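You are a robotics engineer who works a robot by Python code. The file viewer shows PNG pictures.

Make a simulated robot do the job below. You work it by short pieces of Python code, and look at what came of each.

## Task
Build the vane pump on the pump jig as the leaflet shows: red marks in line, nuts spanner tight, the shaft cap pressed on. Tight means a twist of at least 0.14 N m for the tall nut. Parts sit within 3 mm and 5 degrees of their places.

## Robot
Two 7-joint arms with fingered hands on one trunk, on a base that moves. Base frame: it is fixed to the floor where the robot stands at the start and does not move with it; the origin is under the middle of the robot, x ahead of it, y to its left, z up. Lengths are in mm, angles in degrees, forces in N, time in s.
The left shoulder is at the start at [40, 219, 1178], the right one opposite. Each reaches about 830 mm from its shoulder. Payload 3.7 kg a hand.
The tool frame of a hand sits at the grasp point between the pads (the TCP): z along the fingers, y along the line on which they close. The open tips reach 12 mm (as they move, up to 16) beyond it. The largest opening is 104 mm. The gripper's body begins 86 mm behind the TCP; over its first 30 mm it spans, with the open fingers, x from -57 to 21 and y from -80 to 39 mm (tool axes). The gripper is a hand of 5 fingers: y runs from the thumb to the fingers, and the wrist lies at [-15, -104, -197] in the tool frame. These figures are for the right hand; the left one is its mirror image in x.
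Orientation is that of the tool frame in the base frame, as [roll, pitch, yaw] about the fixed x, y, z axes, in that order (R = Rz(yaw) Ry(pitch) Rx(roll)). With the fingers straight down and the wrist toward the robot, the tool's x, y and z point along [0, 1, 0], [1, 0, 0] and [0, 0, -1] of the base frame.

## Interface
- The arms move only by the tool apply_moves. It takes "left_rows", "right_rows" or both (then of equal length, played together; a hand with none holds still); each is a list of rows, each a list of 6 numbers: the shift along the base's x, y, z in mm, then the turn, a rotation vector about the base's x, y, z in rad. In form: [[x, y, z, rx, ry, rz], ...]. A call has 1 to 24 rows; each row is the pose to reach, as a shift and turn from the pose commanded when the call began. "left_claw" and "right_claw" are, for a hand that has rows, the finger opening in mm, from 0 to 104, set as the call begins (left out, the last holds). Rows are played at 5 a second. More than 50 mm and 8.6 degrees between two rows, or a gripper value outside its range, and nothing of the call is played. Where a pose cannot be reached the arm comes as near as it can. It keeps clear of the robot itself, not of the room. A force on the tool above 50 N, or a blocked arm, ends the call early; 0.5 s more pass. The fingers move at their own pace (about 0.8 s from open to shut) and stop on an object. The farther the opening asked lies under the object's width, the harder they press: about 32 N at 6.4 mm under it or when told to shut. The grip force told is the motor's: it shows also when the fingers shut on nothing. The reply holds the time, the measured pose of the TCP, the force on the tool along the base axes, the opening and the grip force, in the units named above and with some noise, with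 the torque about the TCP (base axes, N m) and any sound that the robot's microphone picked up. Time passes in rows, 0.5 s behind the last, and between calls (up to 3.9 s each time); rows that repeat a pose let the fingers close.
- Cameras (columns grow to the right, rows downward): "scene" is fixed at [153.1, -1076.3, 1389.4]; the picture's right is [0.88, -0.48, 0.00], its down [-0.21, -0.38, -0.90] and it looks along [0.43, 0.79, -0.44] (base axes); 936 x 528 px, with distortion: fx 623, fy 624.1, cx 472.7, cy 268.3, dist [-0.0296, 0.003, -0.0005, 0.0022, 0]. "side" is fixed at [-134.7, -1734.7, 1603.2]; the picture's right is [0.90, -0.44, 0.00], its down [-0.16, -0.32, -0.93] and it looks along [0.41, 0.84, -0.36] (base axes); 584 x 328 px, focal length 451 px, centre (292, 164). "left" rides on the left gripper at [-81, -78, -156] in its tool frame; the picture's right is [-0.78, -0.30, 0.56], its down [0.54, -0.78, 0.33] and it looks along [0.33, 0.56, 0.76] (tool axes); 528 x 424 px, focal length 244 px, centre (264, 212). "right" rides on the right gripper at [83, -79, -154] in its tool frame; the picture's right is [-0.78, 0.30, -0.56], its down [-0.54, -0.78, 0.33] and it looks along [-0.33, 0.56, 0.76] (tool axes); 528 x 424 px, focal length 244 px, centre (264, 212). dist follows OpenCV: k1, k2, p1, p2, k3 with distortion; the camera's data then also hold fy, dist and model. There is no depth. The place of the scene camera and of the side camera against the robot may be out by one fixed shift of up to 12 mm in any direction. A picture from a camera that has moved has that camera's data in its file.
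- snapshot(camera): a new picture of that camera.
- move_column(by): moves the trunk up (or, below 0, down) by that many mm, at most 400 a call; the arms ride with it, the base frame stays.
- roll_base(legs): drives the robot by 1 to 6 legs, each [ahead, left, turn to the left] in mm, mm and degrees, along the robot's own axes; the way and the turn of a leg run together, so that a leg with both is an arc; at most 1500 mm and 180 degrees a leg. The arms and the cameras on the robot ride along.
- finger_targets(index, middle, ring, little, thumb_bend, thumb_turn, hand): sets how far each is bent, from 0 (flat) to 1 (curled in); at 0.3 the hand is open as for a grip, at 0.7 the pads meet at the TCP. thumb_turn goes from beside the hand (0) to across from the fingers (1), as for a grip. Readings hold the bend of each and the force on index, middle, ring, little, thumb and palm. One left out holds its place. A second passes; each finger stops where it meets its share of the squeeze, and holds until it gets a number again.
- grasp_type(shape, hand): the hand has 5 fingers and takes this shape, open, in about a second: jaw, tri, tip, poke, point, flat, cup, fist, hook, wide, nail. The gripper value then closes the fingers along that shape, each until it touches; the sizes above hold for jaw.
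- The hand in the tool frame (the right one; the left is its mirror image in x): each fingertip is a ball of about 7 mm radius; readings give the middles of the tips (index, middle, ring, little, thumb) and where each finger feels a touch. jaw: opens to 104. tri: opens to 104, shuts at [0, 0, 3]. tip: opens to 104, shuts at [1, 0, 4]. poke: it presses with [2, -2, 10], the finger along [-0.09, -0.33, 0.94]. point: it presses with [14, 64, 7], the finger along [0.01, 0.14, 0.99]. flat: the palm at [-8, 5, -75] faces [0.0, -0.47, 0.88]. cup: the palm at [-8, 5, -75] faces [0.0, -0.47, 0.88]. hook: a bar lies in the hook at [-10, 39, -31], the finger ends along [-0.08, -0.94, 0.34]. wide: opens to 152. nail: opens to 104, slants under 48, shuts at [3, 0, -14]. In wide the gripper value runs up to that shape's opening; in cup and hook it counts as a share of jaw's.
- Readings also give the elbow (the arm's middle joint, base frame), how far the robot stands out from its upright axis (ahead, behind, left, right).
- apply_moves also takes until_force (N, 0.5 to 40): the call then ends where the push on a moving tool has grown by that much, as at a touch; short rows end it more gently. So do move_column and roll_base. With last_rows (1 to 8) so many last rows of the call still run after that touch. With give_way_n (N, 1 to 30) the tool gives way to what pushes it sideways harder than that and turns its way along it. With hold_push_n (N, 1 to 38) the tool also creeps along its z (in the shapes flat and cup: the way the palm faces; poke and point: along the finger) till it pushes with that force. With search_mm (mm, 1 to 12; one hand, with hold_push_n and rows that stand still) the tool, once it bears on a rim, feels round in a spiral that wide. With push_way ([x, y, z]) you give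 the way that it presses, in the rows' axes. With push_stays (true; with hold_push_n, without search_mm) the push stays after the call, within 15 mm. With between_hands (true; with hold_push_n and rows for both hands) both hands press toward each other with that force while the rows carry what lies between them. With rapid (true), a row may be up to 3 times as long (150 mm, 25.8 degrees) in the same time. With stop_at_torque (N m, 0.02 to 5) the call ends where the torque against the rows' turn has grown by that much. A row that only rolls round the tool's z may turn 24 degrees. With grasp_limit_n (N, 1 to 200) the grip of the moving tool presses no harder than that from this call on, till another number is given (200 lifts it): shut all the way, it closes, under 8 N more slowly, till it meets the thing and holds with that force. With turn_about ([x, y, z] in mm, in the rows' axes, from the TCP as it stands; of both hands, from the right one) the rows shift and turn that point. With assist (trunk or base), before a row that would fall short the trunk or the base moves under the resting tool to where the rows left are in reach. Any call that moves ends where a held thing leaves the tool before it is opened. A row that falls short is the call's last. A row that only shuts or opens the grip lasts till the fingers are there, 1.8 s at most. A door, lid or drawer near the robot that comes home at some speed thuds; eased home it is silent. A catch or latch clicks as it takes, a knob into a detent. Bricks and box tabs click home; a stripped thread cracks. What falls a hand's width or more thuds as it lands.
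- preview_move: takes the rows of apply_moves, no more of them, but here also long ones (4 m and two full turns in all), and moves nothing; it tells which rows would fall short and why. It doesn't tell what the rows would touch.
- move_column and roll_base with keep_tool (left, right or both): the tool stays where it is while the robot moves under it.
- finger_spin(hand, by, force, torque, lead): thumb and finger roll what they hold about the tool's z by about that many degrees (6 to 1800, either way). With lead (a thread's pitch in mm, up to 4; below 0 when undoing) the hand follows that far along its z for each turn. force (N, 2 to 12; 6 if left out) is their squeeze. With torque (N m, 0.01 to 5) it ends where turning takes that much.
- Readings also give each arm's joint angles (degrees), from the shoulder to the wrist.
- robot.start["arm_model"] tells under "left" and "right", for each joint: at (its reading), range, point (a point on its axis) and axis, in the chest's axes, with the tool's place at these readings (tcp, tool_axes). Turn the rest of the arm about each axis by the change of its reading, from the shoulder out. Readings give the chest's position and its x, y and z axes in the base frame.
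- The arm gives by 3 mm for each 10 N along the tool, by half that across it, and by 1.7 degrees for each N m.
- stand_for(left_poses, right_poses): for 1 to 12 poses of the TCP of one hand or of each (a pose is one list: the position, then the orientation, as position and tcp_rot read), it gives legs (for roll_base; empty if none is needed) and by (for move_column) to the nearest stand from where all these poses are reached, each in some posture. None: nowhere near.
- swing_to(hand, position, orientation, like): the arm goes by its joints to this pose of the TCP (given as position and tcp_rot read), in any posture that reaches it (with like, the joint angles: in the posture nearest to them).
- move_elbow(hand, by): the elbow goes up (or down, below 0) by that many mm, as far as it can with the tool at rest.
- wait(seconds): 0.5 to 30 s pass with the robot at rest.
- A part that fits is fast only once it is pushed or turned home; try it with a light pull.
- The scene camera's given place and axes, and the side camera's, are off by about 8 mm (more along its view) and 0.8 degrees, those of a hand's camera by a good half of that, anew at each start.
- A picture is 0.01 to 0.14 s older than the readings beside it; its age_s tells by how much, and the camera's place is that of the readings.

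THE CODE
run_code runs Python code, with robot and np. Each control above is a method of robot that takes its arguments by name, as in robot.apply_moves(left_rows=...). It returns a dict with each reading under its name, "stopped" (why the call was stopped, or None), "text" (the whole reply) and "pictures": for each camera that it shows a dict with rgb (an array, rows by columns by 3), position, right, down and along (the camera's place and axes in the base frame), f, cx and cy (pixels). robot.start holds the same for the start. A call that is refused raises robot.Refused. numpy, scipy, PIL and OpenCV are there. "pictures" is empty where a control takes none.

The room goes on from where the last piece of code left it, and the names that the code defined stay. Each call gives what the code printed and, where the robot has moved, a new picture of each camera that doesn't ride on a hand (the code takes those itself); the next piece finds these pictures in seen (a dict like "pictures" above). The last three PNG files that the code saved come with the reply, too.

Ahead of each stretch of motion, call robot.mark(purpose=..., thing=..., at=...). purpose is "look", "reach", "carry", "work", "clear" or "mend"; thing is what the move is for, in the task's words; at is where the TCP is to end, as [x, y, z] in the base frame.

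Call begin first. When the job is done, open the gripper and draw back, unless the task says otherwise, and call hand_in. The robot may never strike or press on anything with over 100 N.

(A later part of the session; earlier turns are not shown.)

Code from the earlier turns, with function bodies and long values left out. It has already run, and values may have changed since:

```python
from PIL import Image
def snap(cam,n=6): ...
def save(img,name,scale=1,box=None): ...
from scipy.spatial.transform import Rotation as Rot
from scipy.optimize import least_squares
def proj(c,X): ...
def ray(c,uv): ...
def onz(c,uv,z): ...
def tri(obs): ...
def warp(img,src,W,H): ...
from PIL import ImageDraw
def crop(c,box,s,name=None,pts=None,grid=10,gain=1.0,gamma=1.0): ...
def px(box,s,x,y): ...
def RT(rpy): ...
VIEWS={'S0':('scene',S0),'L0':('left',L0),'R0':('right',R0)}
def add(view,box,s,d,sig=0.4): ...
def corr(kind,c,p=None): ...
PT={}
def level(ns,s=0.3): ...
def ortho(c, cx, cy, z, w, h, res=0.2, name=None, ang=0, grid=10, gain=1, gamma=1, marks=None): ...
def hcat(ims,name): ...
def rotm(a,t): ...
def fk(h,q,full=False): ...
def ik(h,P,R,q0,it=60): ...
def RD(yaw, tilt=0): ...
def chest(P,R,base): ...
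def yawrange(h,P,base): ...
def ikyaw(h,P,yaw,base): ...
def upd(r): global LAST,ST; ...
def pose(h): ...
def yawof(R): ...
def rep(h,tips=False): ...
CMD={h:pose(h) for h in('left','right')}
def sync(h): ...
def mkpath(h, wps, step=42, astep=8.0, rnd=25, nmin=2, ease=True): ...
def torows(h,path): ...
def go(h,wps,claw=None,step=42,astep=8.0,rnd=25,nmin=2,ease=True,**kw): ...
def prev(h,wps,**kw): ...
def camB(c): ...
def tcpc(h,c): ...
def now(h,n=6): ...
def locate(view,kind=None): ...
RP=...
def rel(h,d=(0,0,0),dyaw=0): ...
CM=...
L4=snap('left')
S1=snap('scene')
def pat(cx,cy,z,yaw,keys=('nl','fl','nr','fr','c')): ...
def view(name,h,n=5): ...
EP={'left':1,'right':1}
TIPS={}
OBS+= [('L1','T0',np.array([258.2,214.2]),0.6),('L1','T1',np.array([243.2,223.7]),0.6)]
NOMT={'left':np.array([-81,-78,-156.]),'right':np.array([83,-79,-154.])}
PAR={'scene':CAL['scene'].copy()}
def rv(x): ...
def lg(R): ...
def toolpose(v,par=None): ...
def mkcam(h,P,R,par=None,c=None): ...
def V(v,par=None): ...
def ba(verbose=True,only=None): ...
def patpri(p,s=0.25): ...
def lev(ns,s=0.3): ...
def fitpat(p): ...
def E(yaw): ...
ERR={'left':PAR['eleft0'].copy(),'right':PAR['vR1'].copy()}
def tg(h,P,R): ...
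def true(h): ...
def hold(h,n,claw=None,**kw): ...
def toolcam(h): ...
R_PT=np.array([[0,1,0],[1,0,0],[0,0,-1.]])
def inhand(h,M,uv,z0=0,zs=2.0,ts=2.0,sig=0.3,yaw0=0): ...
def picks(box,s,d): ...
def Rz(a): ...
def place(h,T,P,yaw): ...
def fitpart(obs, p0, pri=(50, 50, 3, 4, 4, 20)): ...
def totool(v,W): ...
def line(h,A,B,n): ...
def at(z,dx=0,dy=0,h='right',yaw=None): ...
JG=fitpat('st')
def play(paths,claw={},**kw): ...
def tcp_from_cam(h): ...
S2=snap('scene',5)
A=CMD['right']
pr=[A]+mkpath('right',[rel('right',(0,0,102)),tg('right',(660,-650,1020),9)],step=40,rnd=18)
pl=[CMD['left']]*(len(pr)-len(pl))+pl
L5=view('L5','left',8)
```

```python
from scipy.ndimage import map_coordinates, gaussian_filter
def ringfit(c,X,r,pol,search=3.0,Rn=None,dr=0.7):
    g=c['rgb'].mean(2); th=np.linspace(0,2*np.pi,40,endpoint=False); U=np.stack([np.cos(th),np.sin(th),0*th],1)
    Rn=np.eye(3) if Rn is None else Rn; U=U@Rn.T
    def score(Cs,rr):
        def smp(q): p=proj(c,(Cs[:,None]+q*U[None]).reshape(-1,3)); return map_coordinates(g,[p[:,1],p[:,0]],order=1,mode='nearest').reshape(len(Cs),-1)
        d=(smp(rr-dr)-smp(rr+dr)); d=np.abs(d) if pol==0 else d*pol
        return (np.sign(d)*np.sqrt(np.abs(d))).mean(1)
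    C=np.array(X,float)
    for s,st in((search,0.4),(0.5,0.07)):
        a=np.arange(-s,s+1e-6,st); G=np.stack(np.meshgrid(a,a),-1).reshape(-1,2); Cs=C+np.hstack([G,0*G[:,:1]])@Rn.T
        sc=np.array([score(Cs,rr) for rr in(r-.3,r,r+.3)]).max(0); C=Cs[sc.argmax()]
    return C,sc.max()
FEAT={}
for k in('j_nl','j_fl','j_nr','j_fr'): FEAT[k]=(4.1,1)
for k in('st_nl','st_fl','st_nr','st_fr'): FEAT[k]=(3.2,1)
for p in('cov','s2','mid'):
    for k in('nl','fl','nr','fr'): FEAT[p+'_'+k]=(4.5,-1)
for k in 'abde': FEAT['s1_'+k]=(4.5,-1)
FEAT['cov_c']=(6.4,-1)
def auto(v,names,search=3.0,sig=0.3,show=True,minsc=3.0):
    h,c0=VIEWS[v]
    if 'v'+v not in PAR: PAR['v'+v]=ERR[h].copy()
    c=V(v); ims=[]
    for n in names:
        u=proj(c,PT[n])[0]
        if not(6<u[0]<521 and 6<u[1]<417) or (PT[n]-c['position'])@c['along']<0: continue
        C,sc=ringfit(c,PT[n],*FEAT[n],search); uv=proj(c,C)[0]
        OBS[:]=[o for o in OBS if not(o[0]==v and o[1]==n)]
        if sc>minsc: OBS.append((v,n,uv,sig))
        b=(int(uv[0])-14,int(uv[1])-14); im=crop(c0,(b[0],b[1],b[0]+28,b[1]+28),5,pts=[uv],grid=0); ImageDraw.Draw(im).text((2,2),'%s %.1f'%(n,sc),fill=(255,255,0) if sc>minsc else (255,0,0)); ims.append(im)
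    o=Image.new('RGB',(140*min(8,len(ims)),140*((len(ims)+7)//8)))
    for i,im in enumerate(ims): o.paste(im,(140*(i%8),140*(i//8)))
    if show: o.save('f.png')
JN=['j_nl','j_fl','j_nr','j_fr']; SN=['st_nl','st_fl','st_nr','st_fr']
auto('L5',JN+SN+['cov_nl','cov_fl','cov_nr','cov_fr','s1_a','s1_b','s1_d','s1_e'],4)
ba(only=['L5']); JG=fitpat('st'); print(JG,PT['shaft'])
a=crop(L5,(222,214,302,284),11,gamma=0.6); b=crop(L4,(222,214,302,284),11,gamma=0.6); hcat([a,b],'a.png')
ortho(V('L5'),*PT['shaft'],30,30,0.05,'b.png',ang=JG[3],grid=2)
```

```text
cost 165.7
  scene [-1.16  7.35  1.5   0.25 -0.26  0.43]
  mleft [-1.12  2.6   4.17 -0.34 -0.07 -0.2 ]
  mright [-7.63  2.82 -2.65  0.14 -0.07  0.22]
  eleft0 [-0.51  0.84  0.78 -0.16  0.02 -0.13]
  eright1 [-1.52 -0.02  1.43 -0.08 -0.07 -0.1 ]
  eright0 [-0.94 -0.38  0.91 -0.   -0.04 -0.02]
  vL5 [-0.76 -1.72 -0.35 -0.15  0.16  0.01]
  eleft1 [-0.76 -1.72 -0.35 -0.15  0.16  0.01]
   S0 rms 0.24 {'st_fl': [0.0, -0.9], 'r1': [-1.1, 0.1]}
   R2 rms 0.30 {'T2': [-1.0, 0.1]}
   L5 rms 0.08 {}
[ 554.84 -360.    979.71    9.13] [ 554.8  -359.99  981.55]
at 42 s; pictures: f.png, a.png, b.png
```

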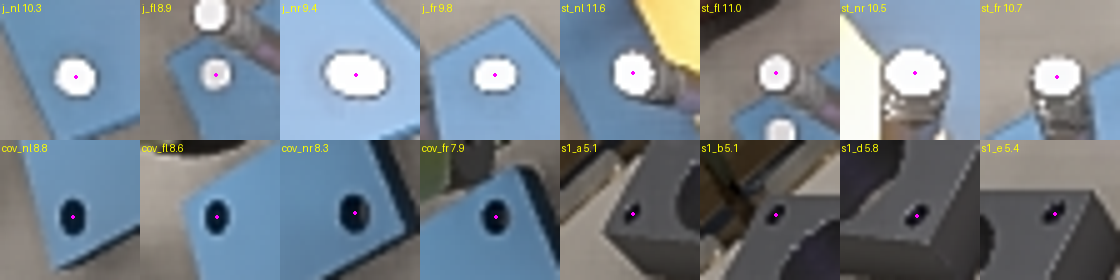

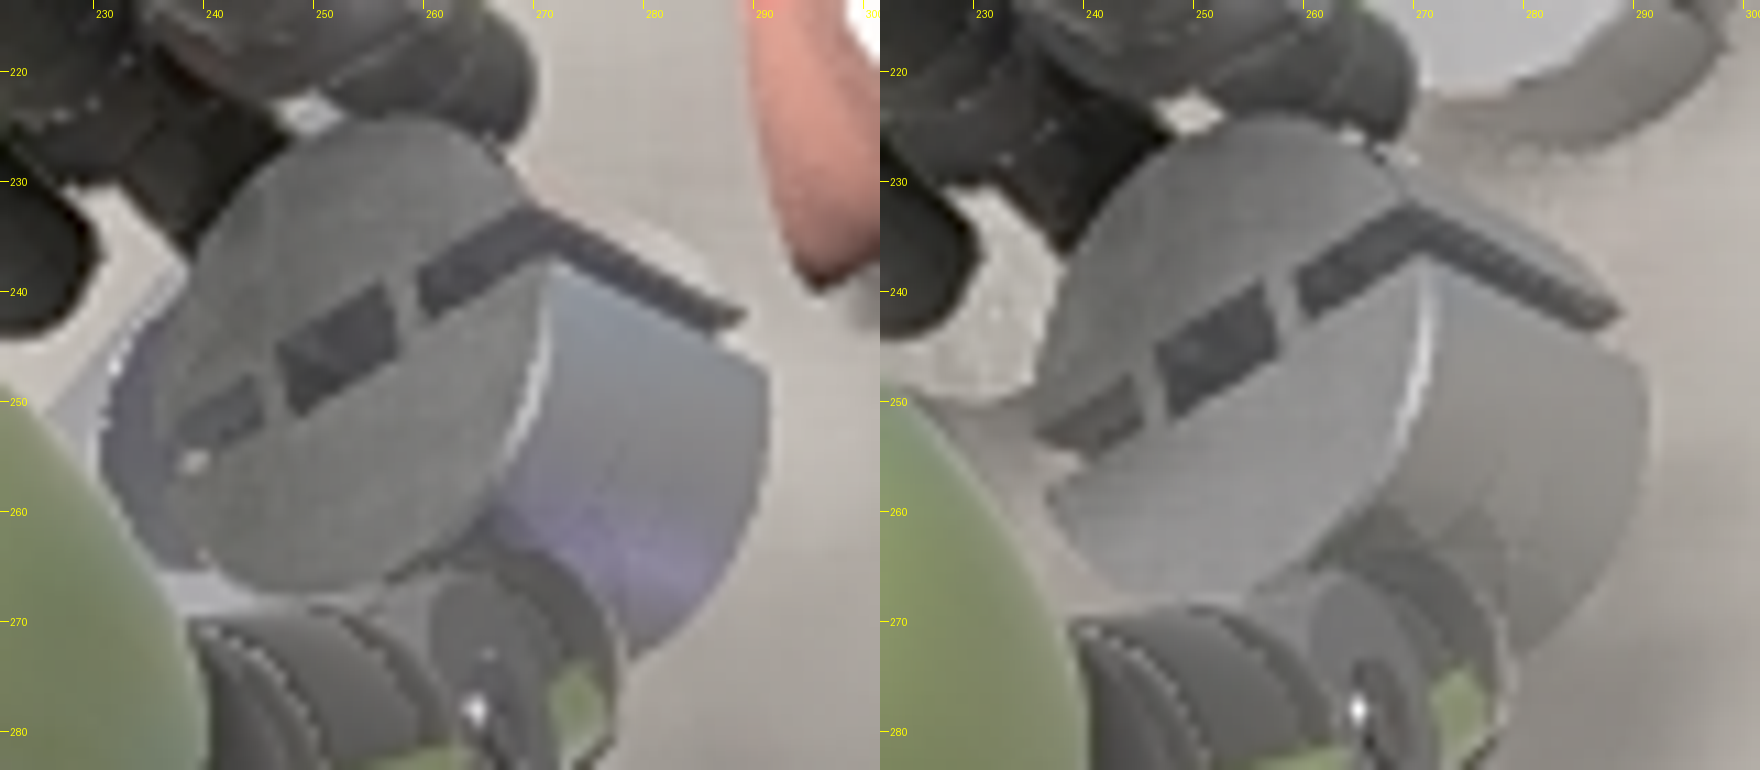

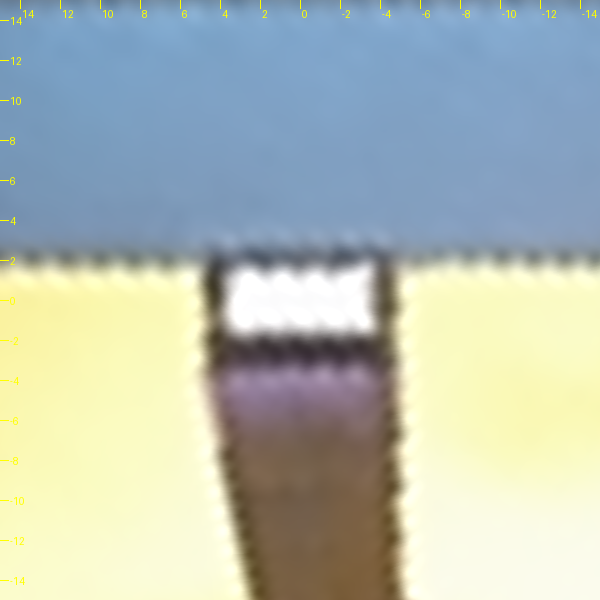

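```python
def seg(a,b,n=5,m=0.18): a=np.array(a,float);b=np.array(b,float);t=np.linspace(m,1-m,n)[:,None]; return np.hstack([a+(b-a)*t,np.tile((b-a)/np.linalg.norm(b-a),(n,1))])
def arc(r,z,a0,a1,n=10,c=(0,0)): t=np.radians(np.linspace(a0,a1,n)); return np.stack([c[0]+r*np.cos(t),c[1]+r*np.sin(t),0*t+z,-np.sin(t),np.cos(t),0*t],1)
def edgefit(cams,model,p0,pri,rngs=(3,2,1.3,1.2),name=None,s=10,mask=None,gamma=0.7,verbose=True):
    # model(p,i)-> Nx6 world points + tangents for camera i
    p0=np.array(p0,float);p=p0.copy();pri=np.array(pri,float)
    ims=[gaussian_filter(255*(np.clip(c['rgb'],0,255)/255)**gamma,(0.5,0.5,0)) for c in cams]
    for rg in rngs:
        data=[]
        for i,c in enumerate(cams):
            M=model(p,i);u=proj(c,M[:,:3]);t=proj(c,M[:,:3]+0.1*M[:,3:])-u;t/=np.linalg.norm(t,axis=1)[:,None];n=np.stack([-t[:,1],t[:,0]],1)
            ks=np.arange(-rg,rg+1e-6,0.05)
            def smp(o,w): q=u[:,None]+(ks[None,:,None]+o)*n[:,None]+w*t[:,None]; return np.stack([map_coordinates(ims[i][...,ch],[q[...,1],q[...,0]],order=3,mode='nearest',prefilter=False) for ch in range(3)],-1)
            G=np.linalg.norm(sum(smp(.5,w)-smp(-.5,w) for w in(-.7,0,.7))/3,axis=-1)
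            j=(G*np.exp(-ks**2/(2*(1.2*rg)**2))).argmax(1)
            for _ in range(12): j=np.clip(j+np.sign(G[np.arange(len(j)),np.clip(j+1,0,len(ks)-1)]-G[np.arange(len(j)),np.clip(j-1,0,len(ks)-1)]).astype(int)*(_<11),0,len(ks)-1)
            g=G[np.arange(len(j)),j]; w=np.clip(g/14,0,1)*((j>1)&(j<len(ks)-2))*(g>3)
            data.append((u+ks[j][:,None]*n,n,w))
        def f(q): return np.concatenate([((proj(c,model(q,i)[:,:3])-d[0])*d[1]).sum(1)*d[2]/0.3 for i,(c,d) in enumerate(zip(cams,data))]+[(q-p0)/pri])
        sl=least_squares(f,p,loss='soft_l1',f_scale=1.0,x_scale=np.minimum(pri,1));p=sl.x
    sd=np.sqrt(np.diag(np.linalg.inv(sl.jac.T@sl.jac)))
    if verbose: print('edgefit',p,'\n   sd',sd,'rms px %.2f'%(0.3*np.sqrt(np.mean(sl.fun[:-len(p)]**2))))
    if name:
        out=[]
        for i,c in enumerate(cams):
            u=proj(c,model(p,i)[:,:3]);lo=(u.min(0)-10).astype(int);hi=(u.max(0)+10).astype(int); ss=min(s,int(900/max(hi-lo)))
            out.append(crop(c,(lo[0],lo[1],hi[0],hi[1]),ss,pts=u,gamma=gamma))
        hcat(out,name)
    return p
def xf(M,t,R): return np.hstack([M[:,:3]@R.T+t,M[:,3:]@R.T])
def Rp(p): return Rz(p[5])@rv([p[3],p[4],0])
def rotor(d,top=((-15,75),(105,255),),bot=(190,258)):
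    r,H,hx,hy,sx,sy=d
    L=[seg((hx,hy,0),(hx,-hy,0)),seg((-hx,hy,0),(-hx,-hy,0)),seg((hx,hy,0),(-hx,hy,0),3,.3),seg((hx,-hy,0),(-hx,-hy,0),3,.3),
       seg((sx,-sy,0),(sx,-r,0)),seg((-sx,-sy,0),(-sx,-r,0)),seg((sx,sy,0),(sx,r-4,0),3),seg((-sx,sy,0),(-sx,r-4,0),3),seg((sx,-sy,0),(-sx,-sy,0),2,.35),seg((sx,sy,0),(-sx,sy,0),2,.35),
       seg((sx,-r+.13,0),(sx,-r+.13,-H),8),seg((-sx,-r+.13,0),(-sx,-r+.13,-H),8)]
    L+=[arc(r,0,a,b,12) for a,b in top]+[arc(r,-H,*bot,14)]
    return np.vstack(L)
c3=V('L3'); c1=V('L1')
print(PT['r1'])
p=edgefit([c3,c1],lambda p,i:xf(rotor(p[6:],top=((-50,70),(110,200)),bot=(170,255)),p[:3],Rp(p)),[*PT['r1'],0,0,14,18,26,3.1,5.25,2.15,7.5],[2,2,2,.01,.01,3,1,2,.5,.5,.5,.5],name='a.png')
RD1=p[6:].copy()
```

```text
[448.61 -58.35 888.42]
edgefit [448.87 -58.22 887.94  -0.    -0.    14.9   17.93  30.07   3.14   5.16   2.26   7.62] 
   sd [0.12 0.22 0.38 0.01 0.01 0.24 0.06 0.2  0.07 0.09 0.05 0.11] rms px 0.22
at 42 s; pictures: a.png
```

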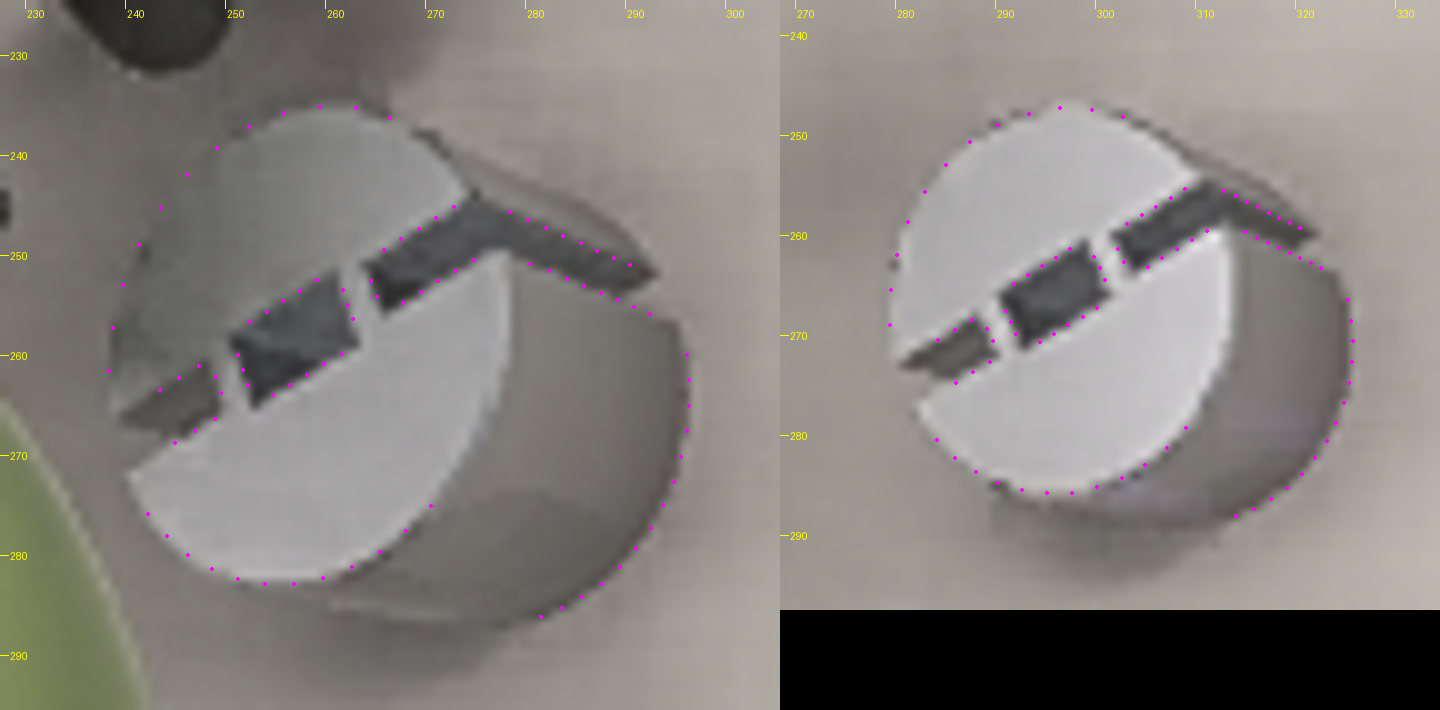

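```python
RD1=np.array([17.95,30.0,3.14,5.16,2.26,7.62])
def tc(h,img): c=toolcam(h); c['rgb']=img['rgb']; return c
def Tin(p): return p[:3],R_PT@Rp(p)
mod=lambda p,i:xf(rotor(RD1,top=((-45,30),(195,250)) if i==0 else ((-45,75),(105,160),(195,250)),bot=(205,258)),*Tin(p))
pin=edgefit([tc('left',L5),tc('left',L4)],mod,[1.5,9,-3,0,0,0],[3,3,2,5,5,5],name='a.png',rngs=(3,2,1.3,1.2,1.2))
# check with the scene picture taken just after the lift
```

```text
edgefit [ 3.22 12.77 -1.06 -1.98  2.9  -1.01] 
   sd [0.15 0.16 0.28 0.3  0.23 0.31] rms px 0.30
at 42 s; pictures: a.png
```

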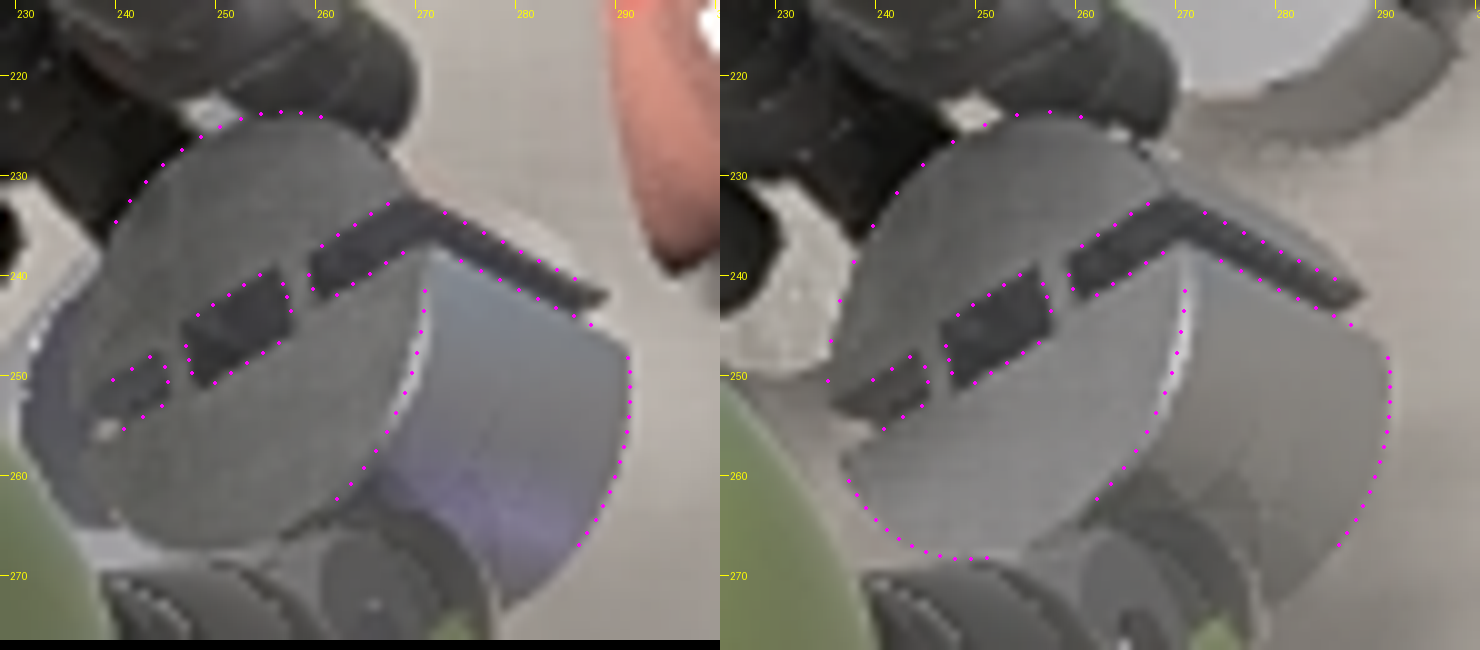

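```python
VIEWS['L4']=('left',L4); CM['L4']=(CM['L3'][0]+[0,0,50],CM['L3'][1],50); RP['L4']=(np.array([449.1,-59.2,935.1]),CM['L3'][1]); TIPS['L4']=TIPS['L5']
PAR['vL4']=PAR['vL3'].copy()
CN=['cov_nl','cov_fl','cov_nr','cov_fr','cov_c']; S2N=['s2_nl','s2_fl','s2_nr','s2_fr']
auto('L4',CN+S2N+['j_fl'],4,show=False); auto('L3',CN+S2N,3,show=False); auto('L1',CN+S2N+['j_fl'],2,show=False); auto('L0',CN+S2N+['j_nl','j_fl','st_nl','st_fl'],2,show=False)
auto('R4',['j_nl','j_fl','j_nr','st_nl','st_fl','s2_nr','s2_fr'],2,show=False); auto('R7',['j_nl','j_fl','st_nl','st_fl'],2,show=True)
add('L4',(200,180),6,dict(r2=(467,157)),0.3)
ba(only=['L0','L1','L3','L4','R4','R7','L5']); JG=fitpat('st'); print(JG,PT['shaft'],PT['r1'],PT['r2'],PT['cov_c'],PT['mat_nl'])
P4,R4_=toolpose('L4'); cs=V('S0'); cs['rgb']=S1['rgb']
def mod(p,i):
    t,R=Tin(p)
    if i==2:
        M=np.vstack([arc(17.95,-30,185,300,12),seg((2.26,-17.8,0),(2.26,-17.8,-30),6),seg((-2.26,-17.8,0),(-2.26,-17.8,-30),6),arc(17.95,0,90,140,5)])
        return xf(M,P4+R4_@t,R4_@R)
    return xf(rotor(RD1,top=((-45,30),) if i==0 else ((-45,75),(105,160)),bot=(205,258)),t,R)
pin=edgefit([tc('left',L5),tc('left',L4),cs],mod,[2,11.5,-3,-2,2.5,0],[3,3,1,5,5,5],name='a.png',rngs=(2,1.3,1.2,1.2))
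```

```text
cost 172.0
  scene [-1.67  7.78  1.53  0.28 -0.24  0.42]
  mleft [-1.17  2.61  4.32 -0.32 -0.09 -0.13]
  mright [-7.49  2.57 -2.85  0.16 -0.05  0.23]
  vL0 [ 0.21  0.12  0.51 -0.13 -0.02 -0.01]
  vL1 [-0.73  1.46  1.23 -0.2  -0.01 -0.18]
  vL3 [-0.43  1.08  1.16 -0.11  0.05 -0.13]
  eleft0 [-0.32  0.9   0.97 -0.15  0.01 -0.11]
  eright1 [-1.51  0.06  1.5  -0.08 -0.07 -0.1 ]
  eright0 [-1.01 -0.36  0.78 -0.01 -0.04 -0.03]
  vR4 [-1.72  0.15  1.59 -0.13 -0.05 -0.05]
  vR7 [-1.68  0.12  1.69  0.05  0.   -0.34]
  vL5 [-0.9  -1.69 -0.15 -0.18  0.13  0.06]
  eleft1 [-0.9  -1.69 -0.15 -0.18  0.13  0.06]
  vL4 [-0.38  1.12 -0.36 -0.03  0.12 -0.11]
  eleft50 [-0.38  1.12 -0.36 -0.03  0.12 -0.11]
   S0 rms 0.23 {'st_fl': [0.1, -0.9], 'r1': [-1.0, 0.0]}
   L0 rms 0.15 {}
   R0 rms 0.28 {'mat_nl': [-0.9, 0.4]}
   L1 rms 0.20 {}
   L3 rms 0.14 {}
   R2 rms 0.31 {'T2': [-1.0, 0.1]}
   R4 rms 0.17 {}
   R7 rms 0.17 {}
   L5 rms 0.08 {}
   L4 rms 0.12 {}
[ 554.85 -359.89  979.67    9.05] [ 554.79 -359.86  981.5 ] [448.9  -58.13 888.47] [520.32 -51.21 877.61] [ 529.86 -158.21  870.86] [ 502.29 -531.42  863.71]
edgefit [ 2.9  12.58 -1.51 -1.4   2.91 -0.74] 
   sd [0.15 0.15 0.26 0.31 0.25 0.31] rms px 0.28
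at 42 s; pictures: f.png, a.png
```

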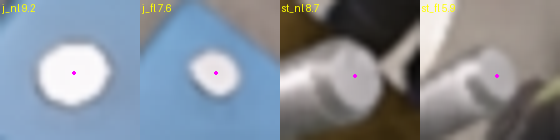

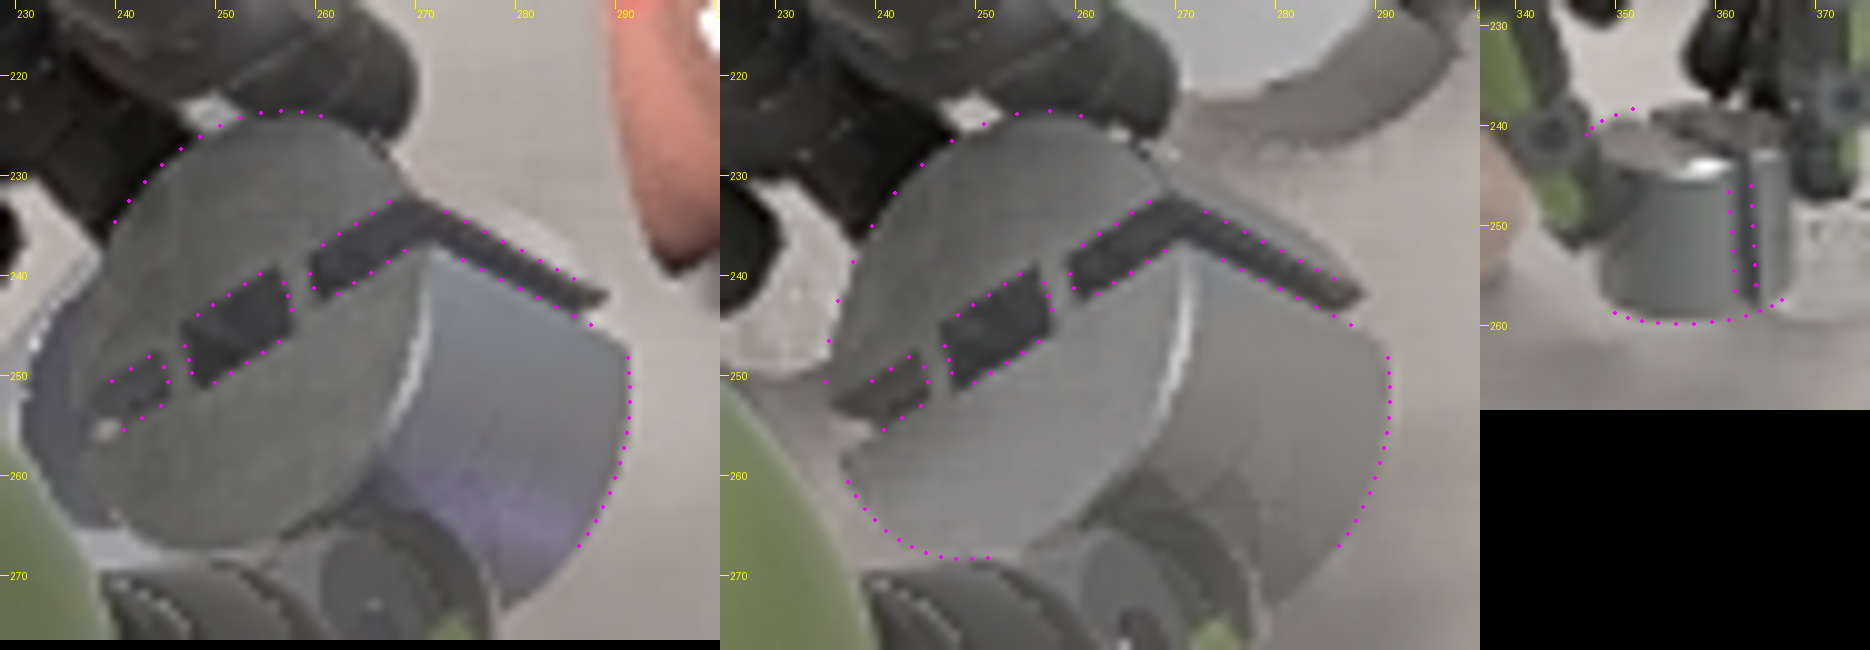

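```python
robot.mark(purpose='carry',thing='tall rotor',at=[543,-365,940])
upd(robot.finger_targets(ring=0.42,little=0.05,hand='left')); rep('left',True)
ERR['left']=PAR['vL5'].copy(); T=Tin(pin)
w=[at(1030,0,18,'left'),at(1020,0,0,'left')]
prev('left',w+[at(935,h='left')])
go('left',w,step=25,rnd=12); rep('left',True)
L6=view('L6','left',8); crop(L6,(200,170,440,360),5.5,'a.png',gamma=0.8)
auto('L6',JN+SN,3)
```

```text
left t 44.0 P [ 554.5 -282.4 1029.8] yaw 9.1 z [ 0. -0. -1.] F [-0.5, 1.1, 0.2] T [0.03, 0.02, 0.0] w 35.2 ff [0.0, 0.0, 0.1, 0.0, 0.0, 0.1] q [92.2, 34.0, -92.1, 140.7, 56.6, -103.3, 112.3] stop None
  tips [[-6.5, 26.8, 6.4], [11.0, 25.3, 8.4], [26.5, 43.8, -0.4], [43.4, 42.2, -18.3], [6.8, -21.9, 4.7]] bend [0.52, 0.54, 0.42, 0.47, 0.68, 1.0]
6 rows: every row is in reach
left fingertips at the last pose, as now bent (base frame): [[569.0, -366.0, 928.0], [565.0, -348.0, 927.0], [580.0, -329.0, 937.0], [577.0, -313.0, 955.0], [519.0, -359.0, 928.0]]
left t 45.7 P [ 542.7 -363.1 1018.1] yaw 10.0 z [ 0.04  0.03 -1.  ] F [-0.4, -0.5, -0.3] T [-0.01, 0.02, 0.01] w 19.0 ff [0.1, 0.0, 0.0, 0.0, 0.1, 0.0] q [101.1, 11.5, -101.1, 132.0, 62.5, -102.8, 128.9] stop None
  tips [[-6.5, 25.9, 6.4], [11.0, 25.3, 8.4], [26.5, 43.8, -0.4], [49.8, 64.8, -27.1], [3.4, -5.8, 1.9]] bend [0.53, 0.54, 0.42, 0.19, 0.73, 1.0]
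at 46 s; pictures: scene, side, a.png, f.png
```

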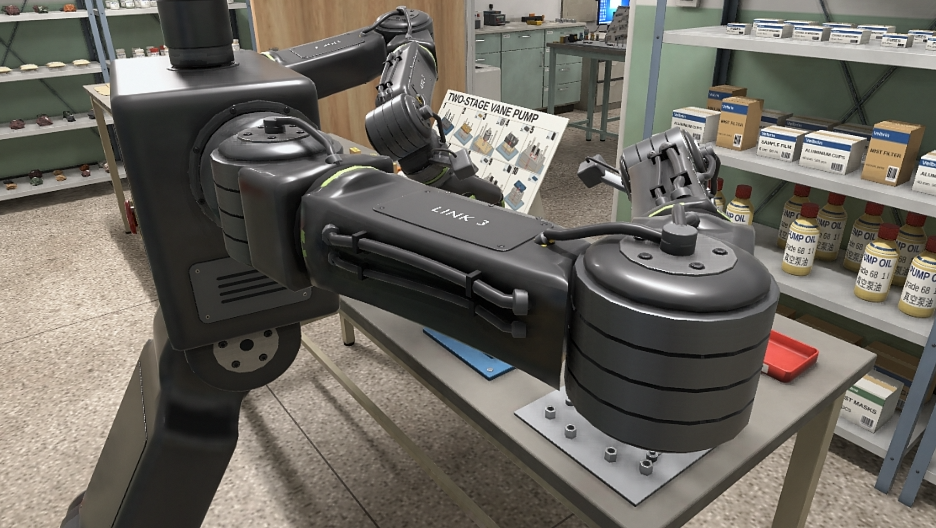

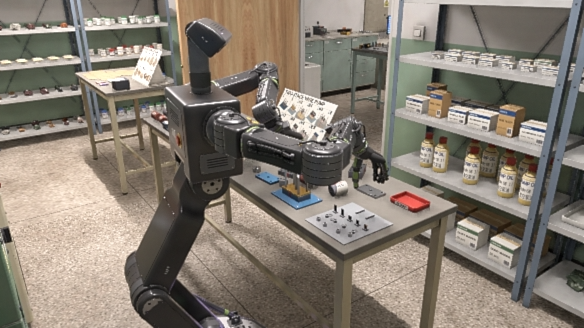

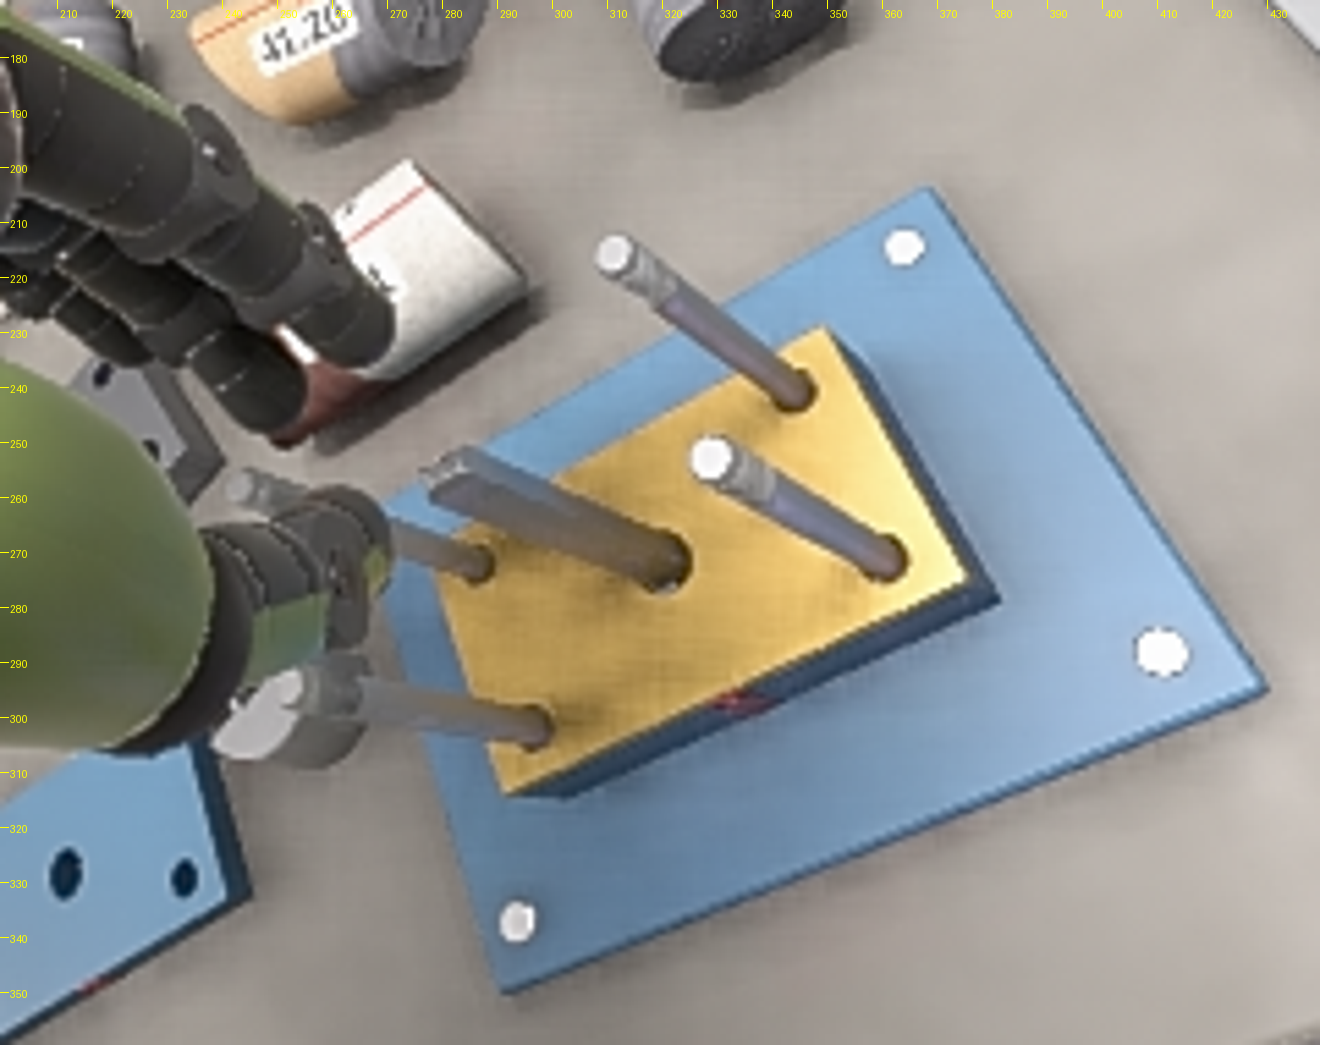

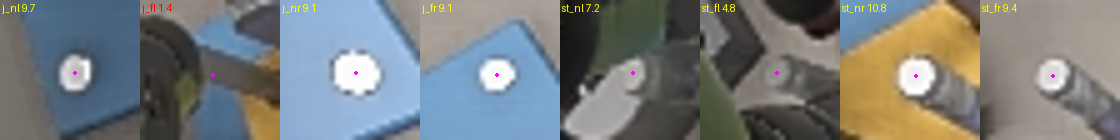

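```python
print(LAST['text'][-600:])
OBS[:]=[o for o in OBS if not(o[0]=='L6' and o[1]=='st_fl')]
ba(only=['L6'])
crop(L6,(0,0,528,424),2.5,'a.png',grid=20,pts=proj(V('L6'),[PT[k] for k in CN+S2N+['r2']]))
ortho(V('L6'),560,-230,889.5,200,160,0.17,'b.png',gamma=0.8)
crop(snap('side'),(230,140,330,220),10,'c.png')
```

```text
0.42, 0.99]
right_finger forces: [0.0, 0.0, 0.0, 0.0, 0.1, 0.1]
right_fingertips: [[6.0, 42.4, 3.8], [-10.5, 43.3, 3.7], [-27.5, 42.7, 0.3], [-42.5, 46.8, -13.9], [0.2, -44.1, 3.0]]
right_joint angles: [89.2, 72.3, -90.4, 122.3, 62.5, -62.5, 48.2]
right_elbow: [355.4, -891.7, 1221.4]
left joints allow a turn about the tool's z of: [280.0, -50.0]
trunk travel left (down, up): [-462.0, 9.0]
robot x, y, heading: [193.6, -373.8, 0.2]
stands out: [536.0, 297.0, 333.0, 583.0]
chest position: [200.0, -378.5, 1223.7]
chest axes: [[1.0, 0.0013, -0.0022], [-0.0013, 1.0, 0.0015], [0.0022, -0.0015, 1.0]]
cost 184.6
  scene [-1.18  7.86  1.59  0.29 -0.27  0.41]
  mleft [-1.34  2.45  4.27 -0.31 -0.12 -0.16]
  mright [-7.57  2.57 -2.84  0.17 -0.07  0.22]
  eleft0 [-0.35  0.98  0.91 -0.15  0.03 -0.11]
  eright1 [-1.48  0.11  1.51 -0.08 -0.07 -0.09]
  eright0 [-0.96 -0.39  0.8  -0.01 -0.04 -0.02]
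  eleft1 [-1.26 -1.08  0.21 -0.22  0.29  0.2 ]
  eleft50 [-0.42  1.21 -0.42 -0.03  0.14 -0.12]
  vL6 [-1.72 -0.65  0.57 -0.23  0.4   0.33]
   S0 rms 0.24 {'st_fl': [0.1, -0.9], 'r1': [-1.0, 0.0]}
   R0 rms 0.28 {'mat_nl': [-0.9, 0.4]}
   R2 rms 0.31 {'T2': [-1.0, 0.1]}
   L6 rms 0.14 {}
at 46 s; pictures: a.png, b.png, c.png
```

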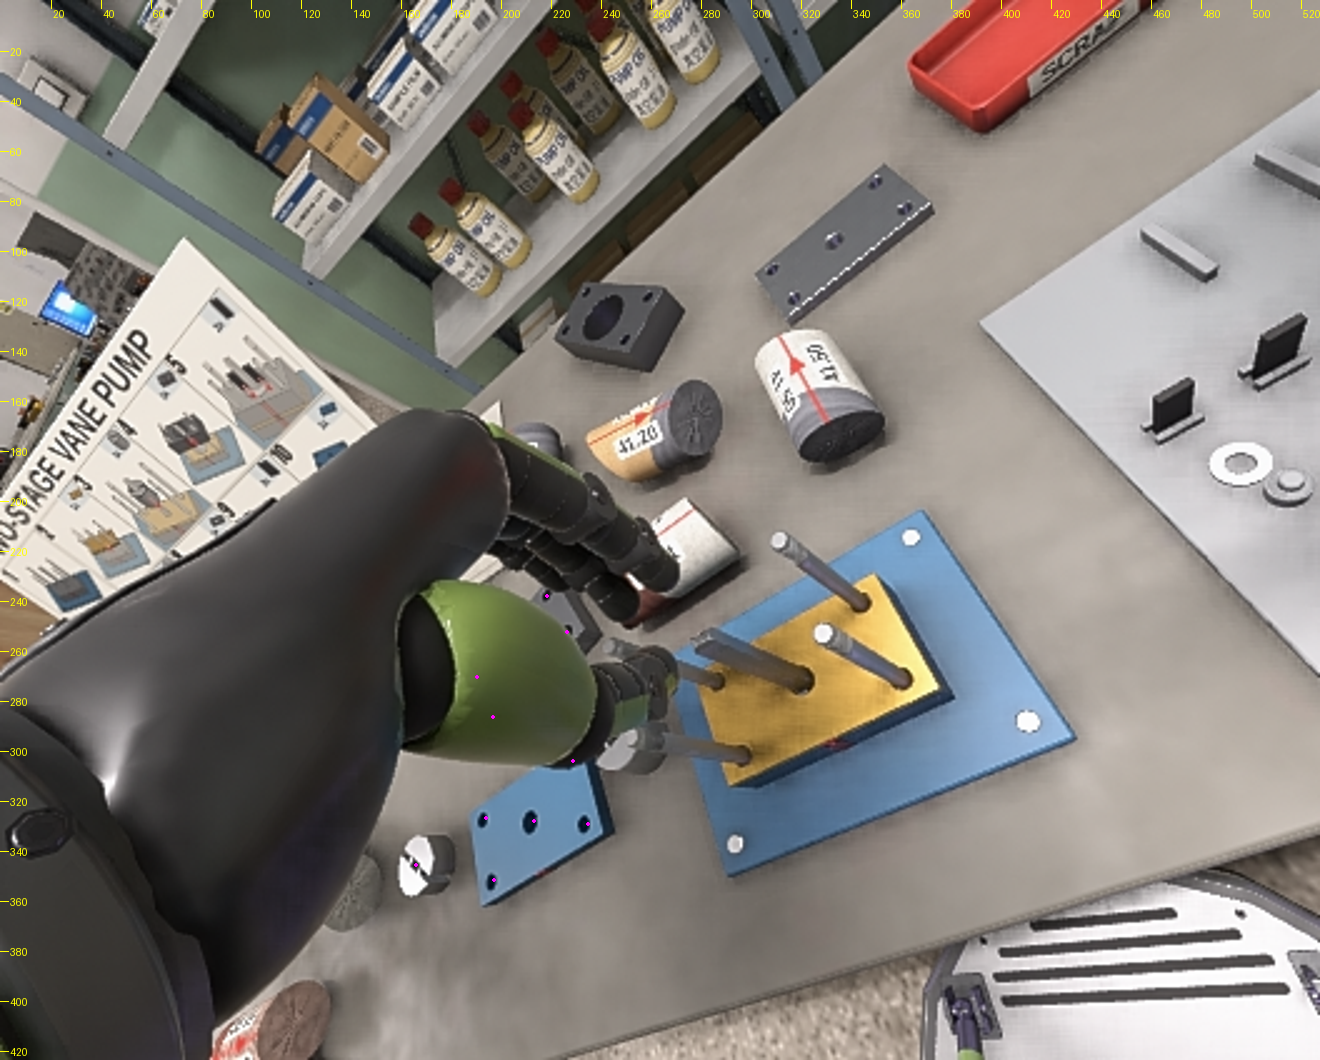

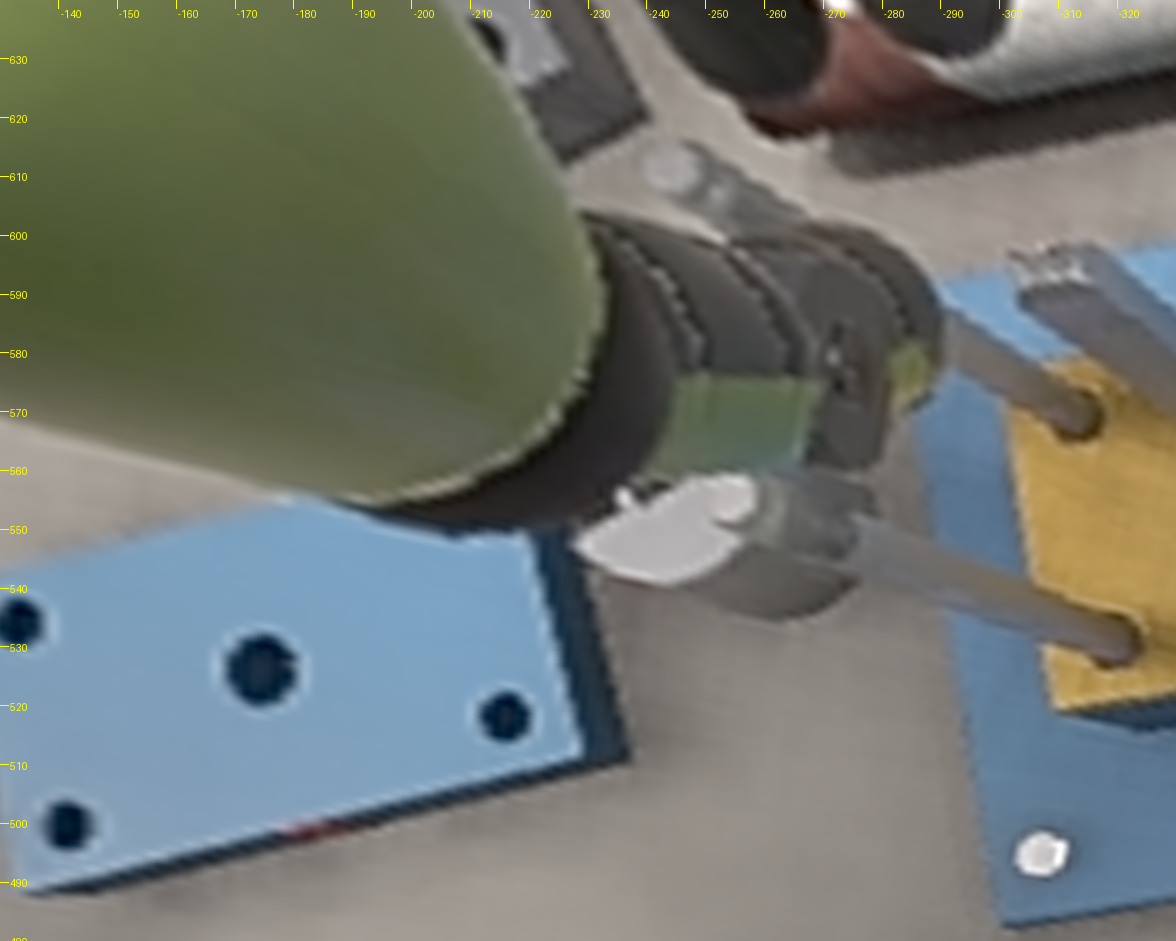

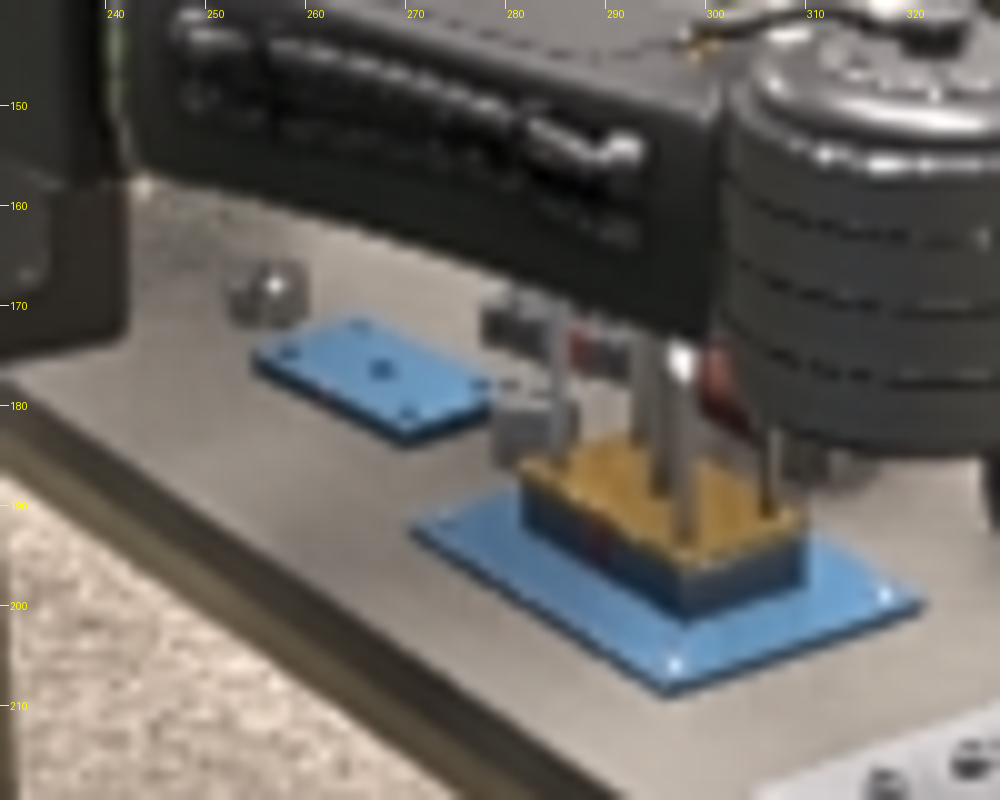

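```python
robot.mark(purpose='mend',thing='tall rotor',at=[558,-246,884])
ERR['left']=PAR['eleft1'].copy()
upd(robot.grasp_type(shape='jaw',hand='left'))
go('left',[tg('left',(554,-270,1015),3),tg('left',(556,-247,990),0),tg('left',(557,-247,935),0)],claw=54,step=32,rnd=12); rep('left',True)
L7=view('L7','left',8); crop(L7,(150,100,528,424),3.5,'a.png',gamma=0.8,grid=20)
auto('L7',JN+SN+S2N,3)
```

```text
left t 48.5 P [ 555.6 -246.8  936.2] yaw 0.1 z [-0. -0. -1.] F [-0.2, -0.2, 0.5] T [0.01, 0.01, 0.02] w 53.2 ff [0.0, 0.1, 0.0, 0.0, 0.1, 0.0] q [95.5, 42.0, -119.7, 141.4, 34.9, -81.4, 110.6] stop None
  tips [[-6.0, 34.1, 4.0], [10.3, 33.8, 3.6], [26.3, 35.9, 0.2], [42.0, 36.4, -12.1], [-0.5, -35.4, 3.0]] bend [0.49, 0.5, 0.49, 0.49, 0.5, 1.0]
at 49 s; pictures: scene, side, a.png, f.png
```

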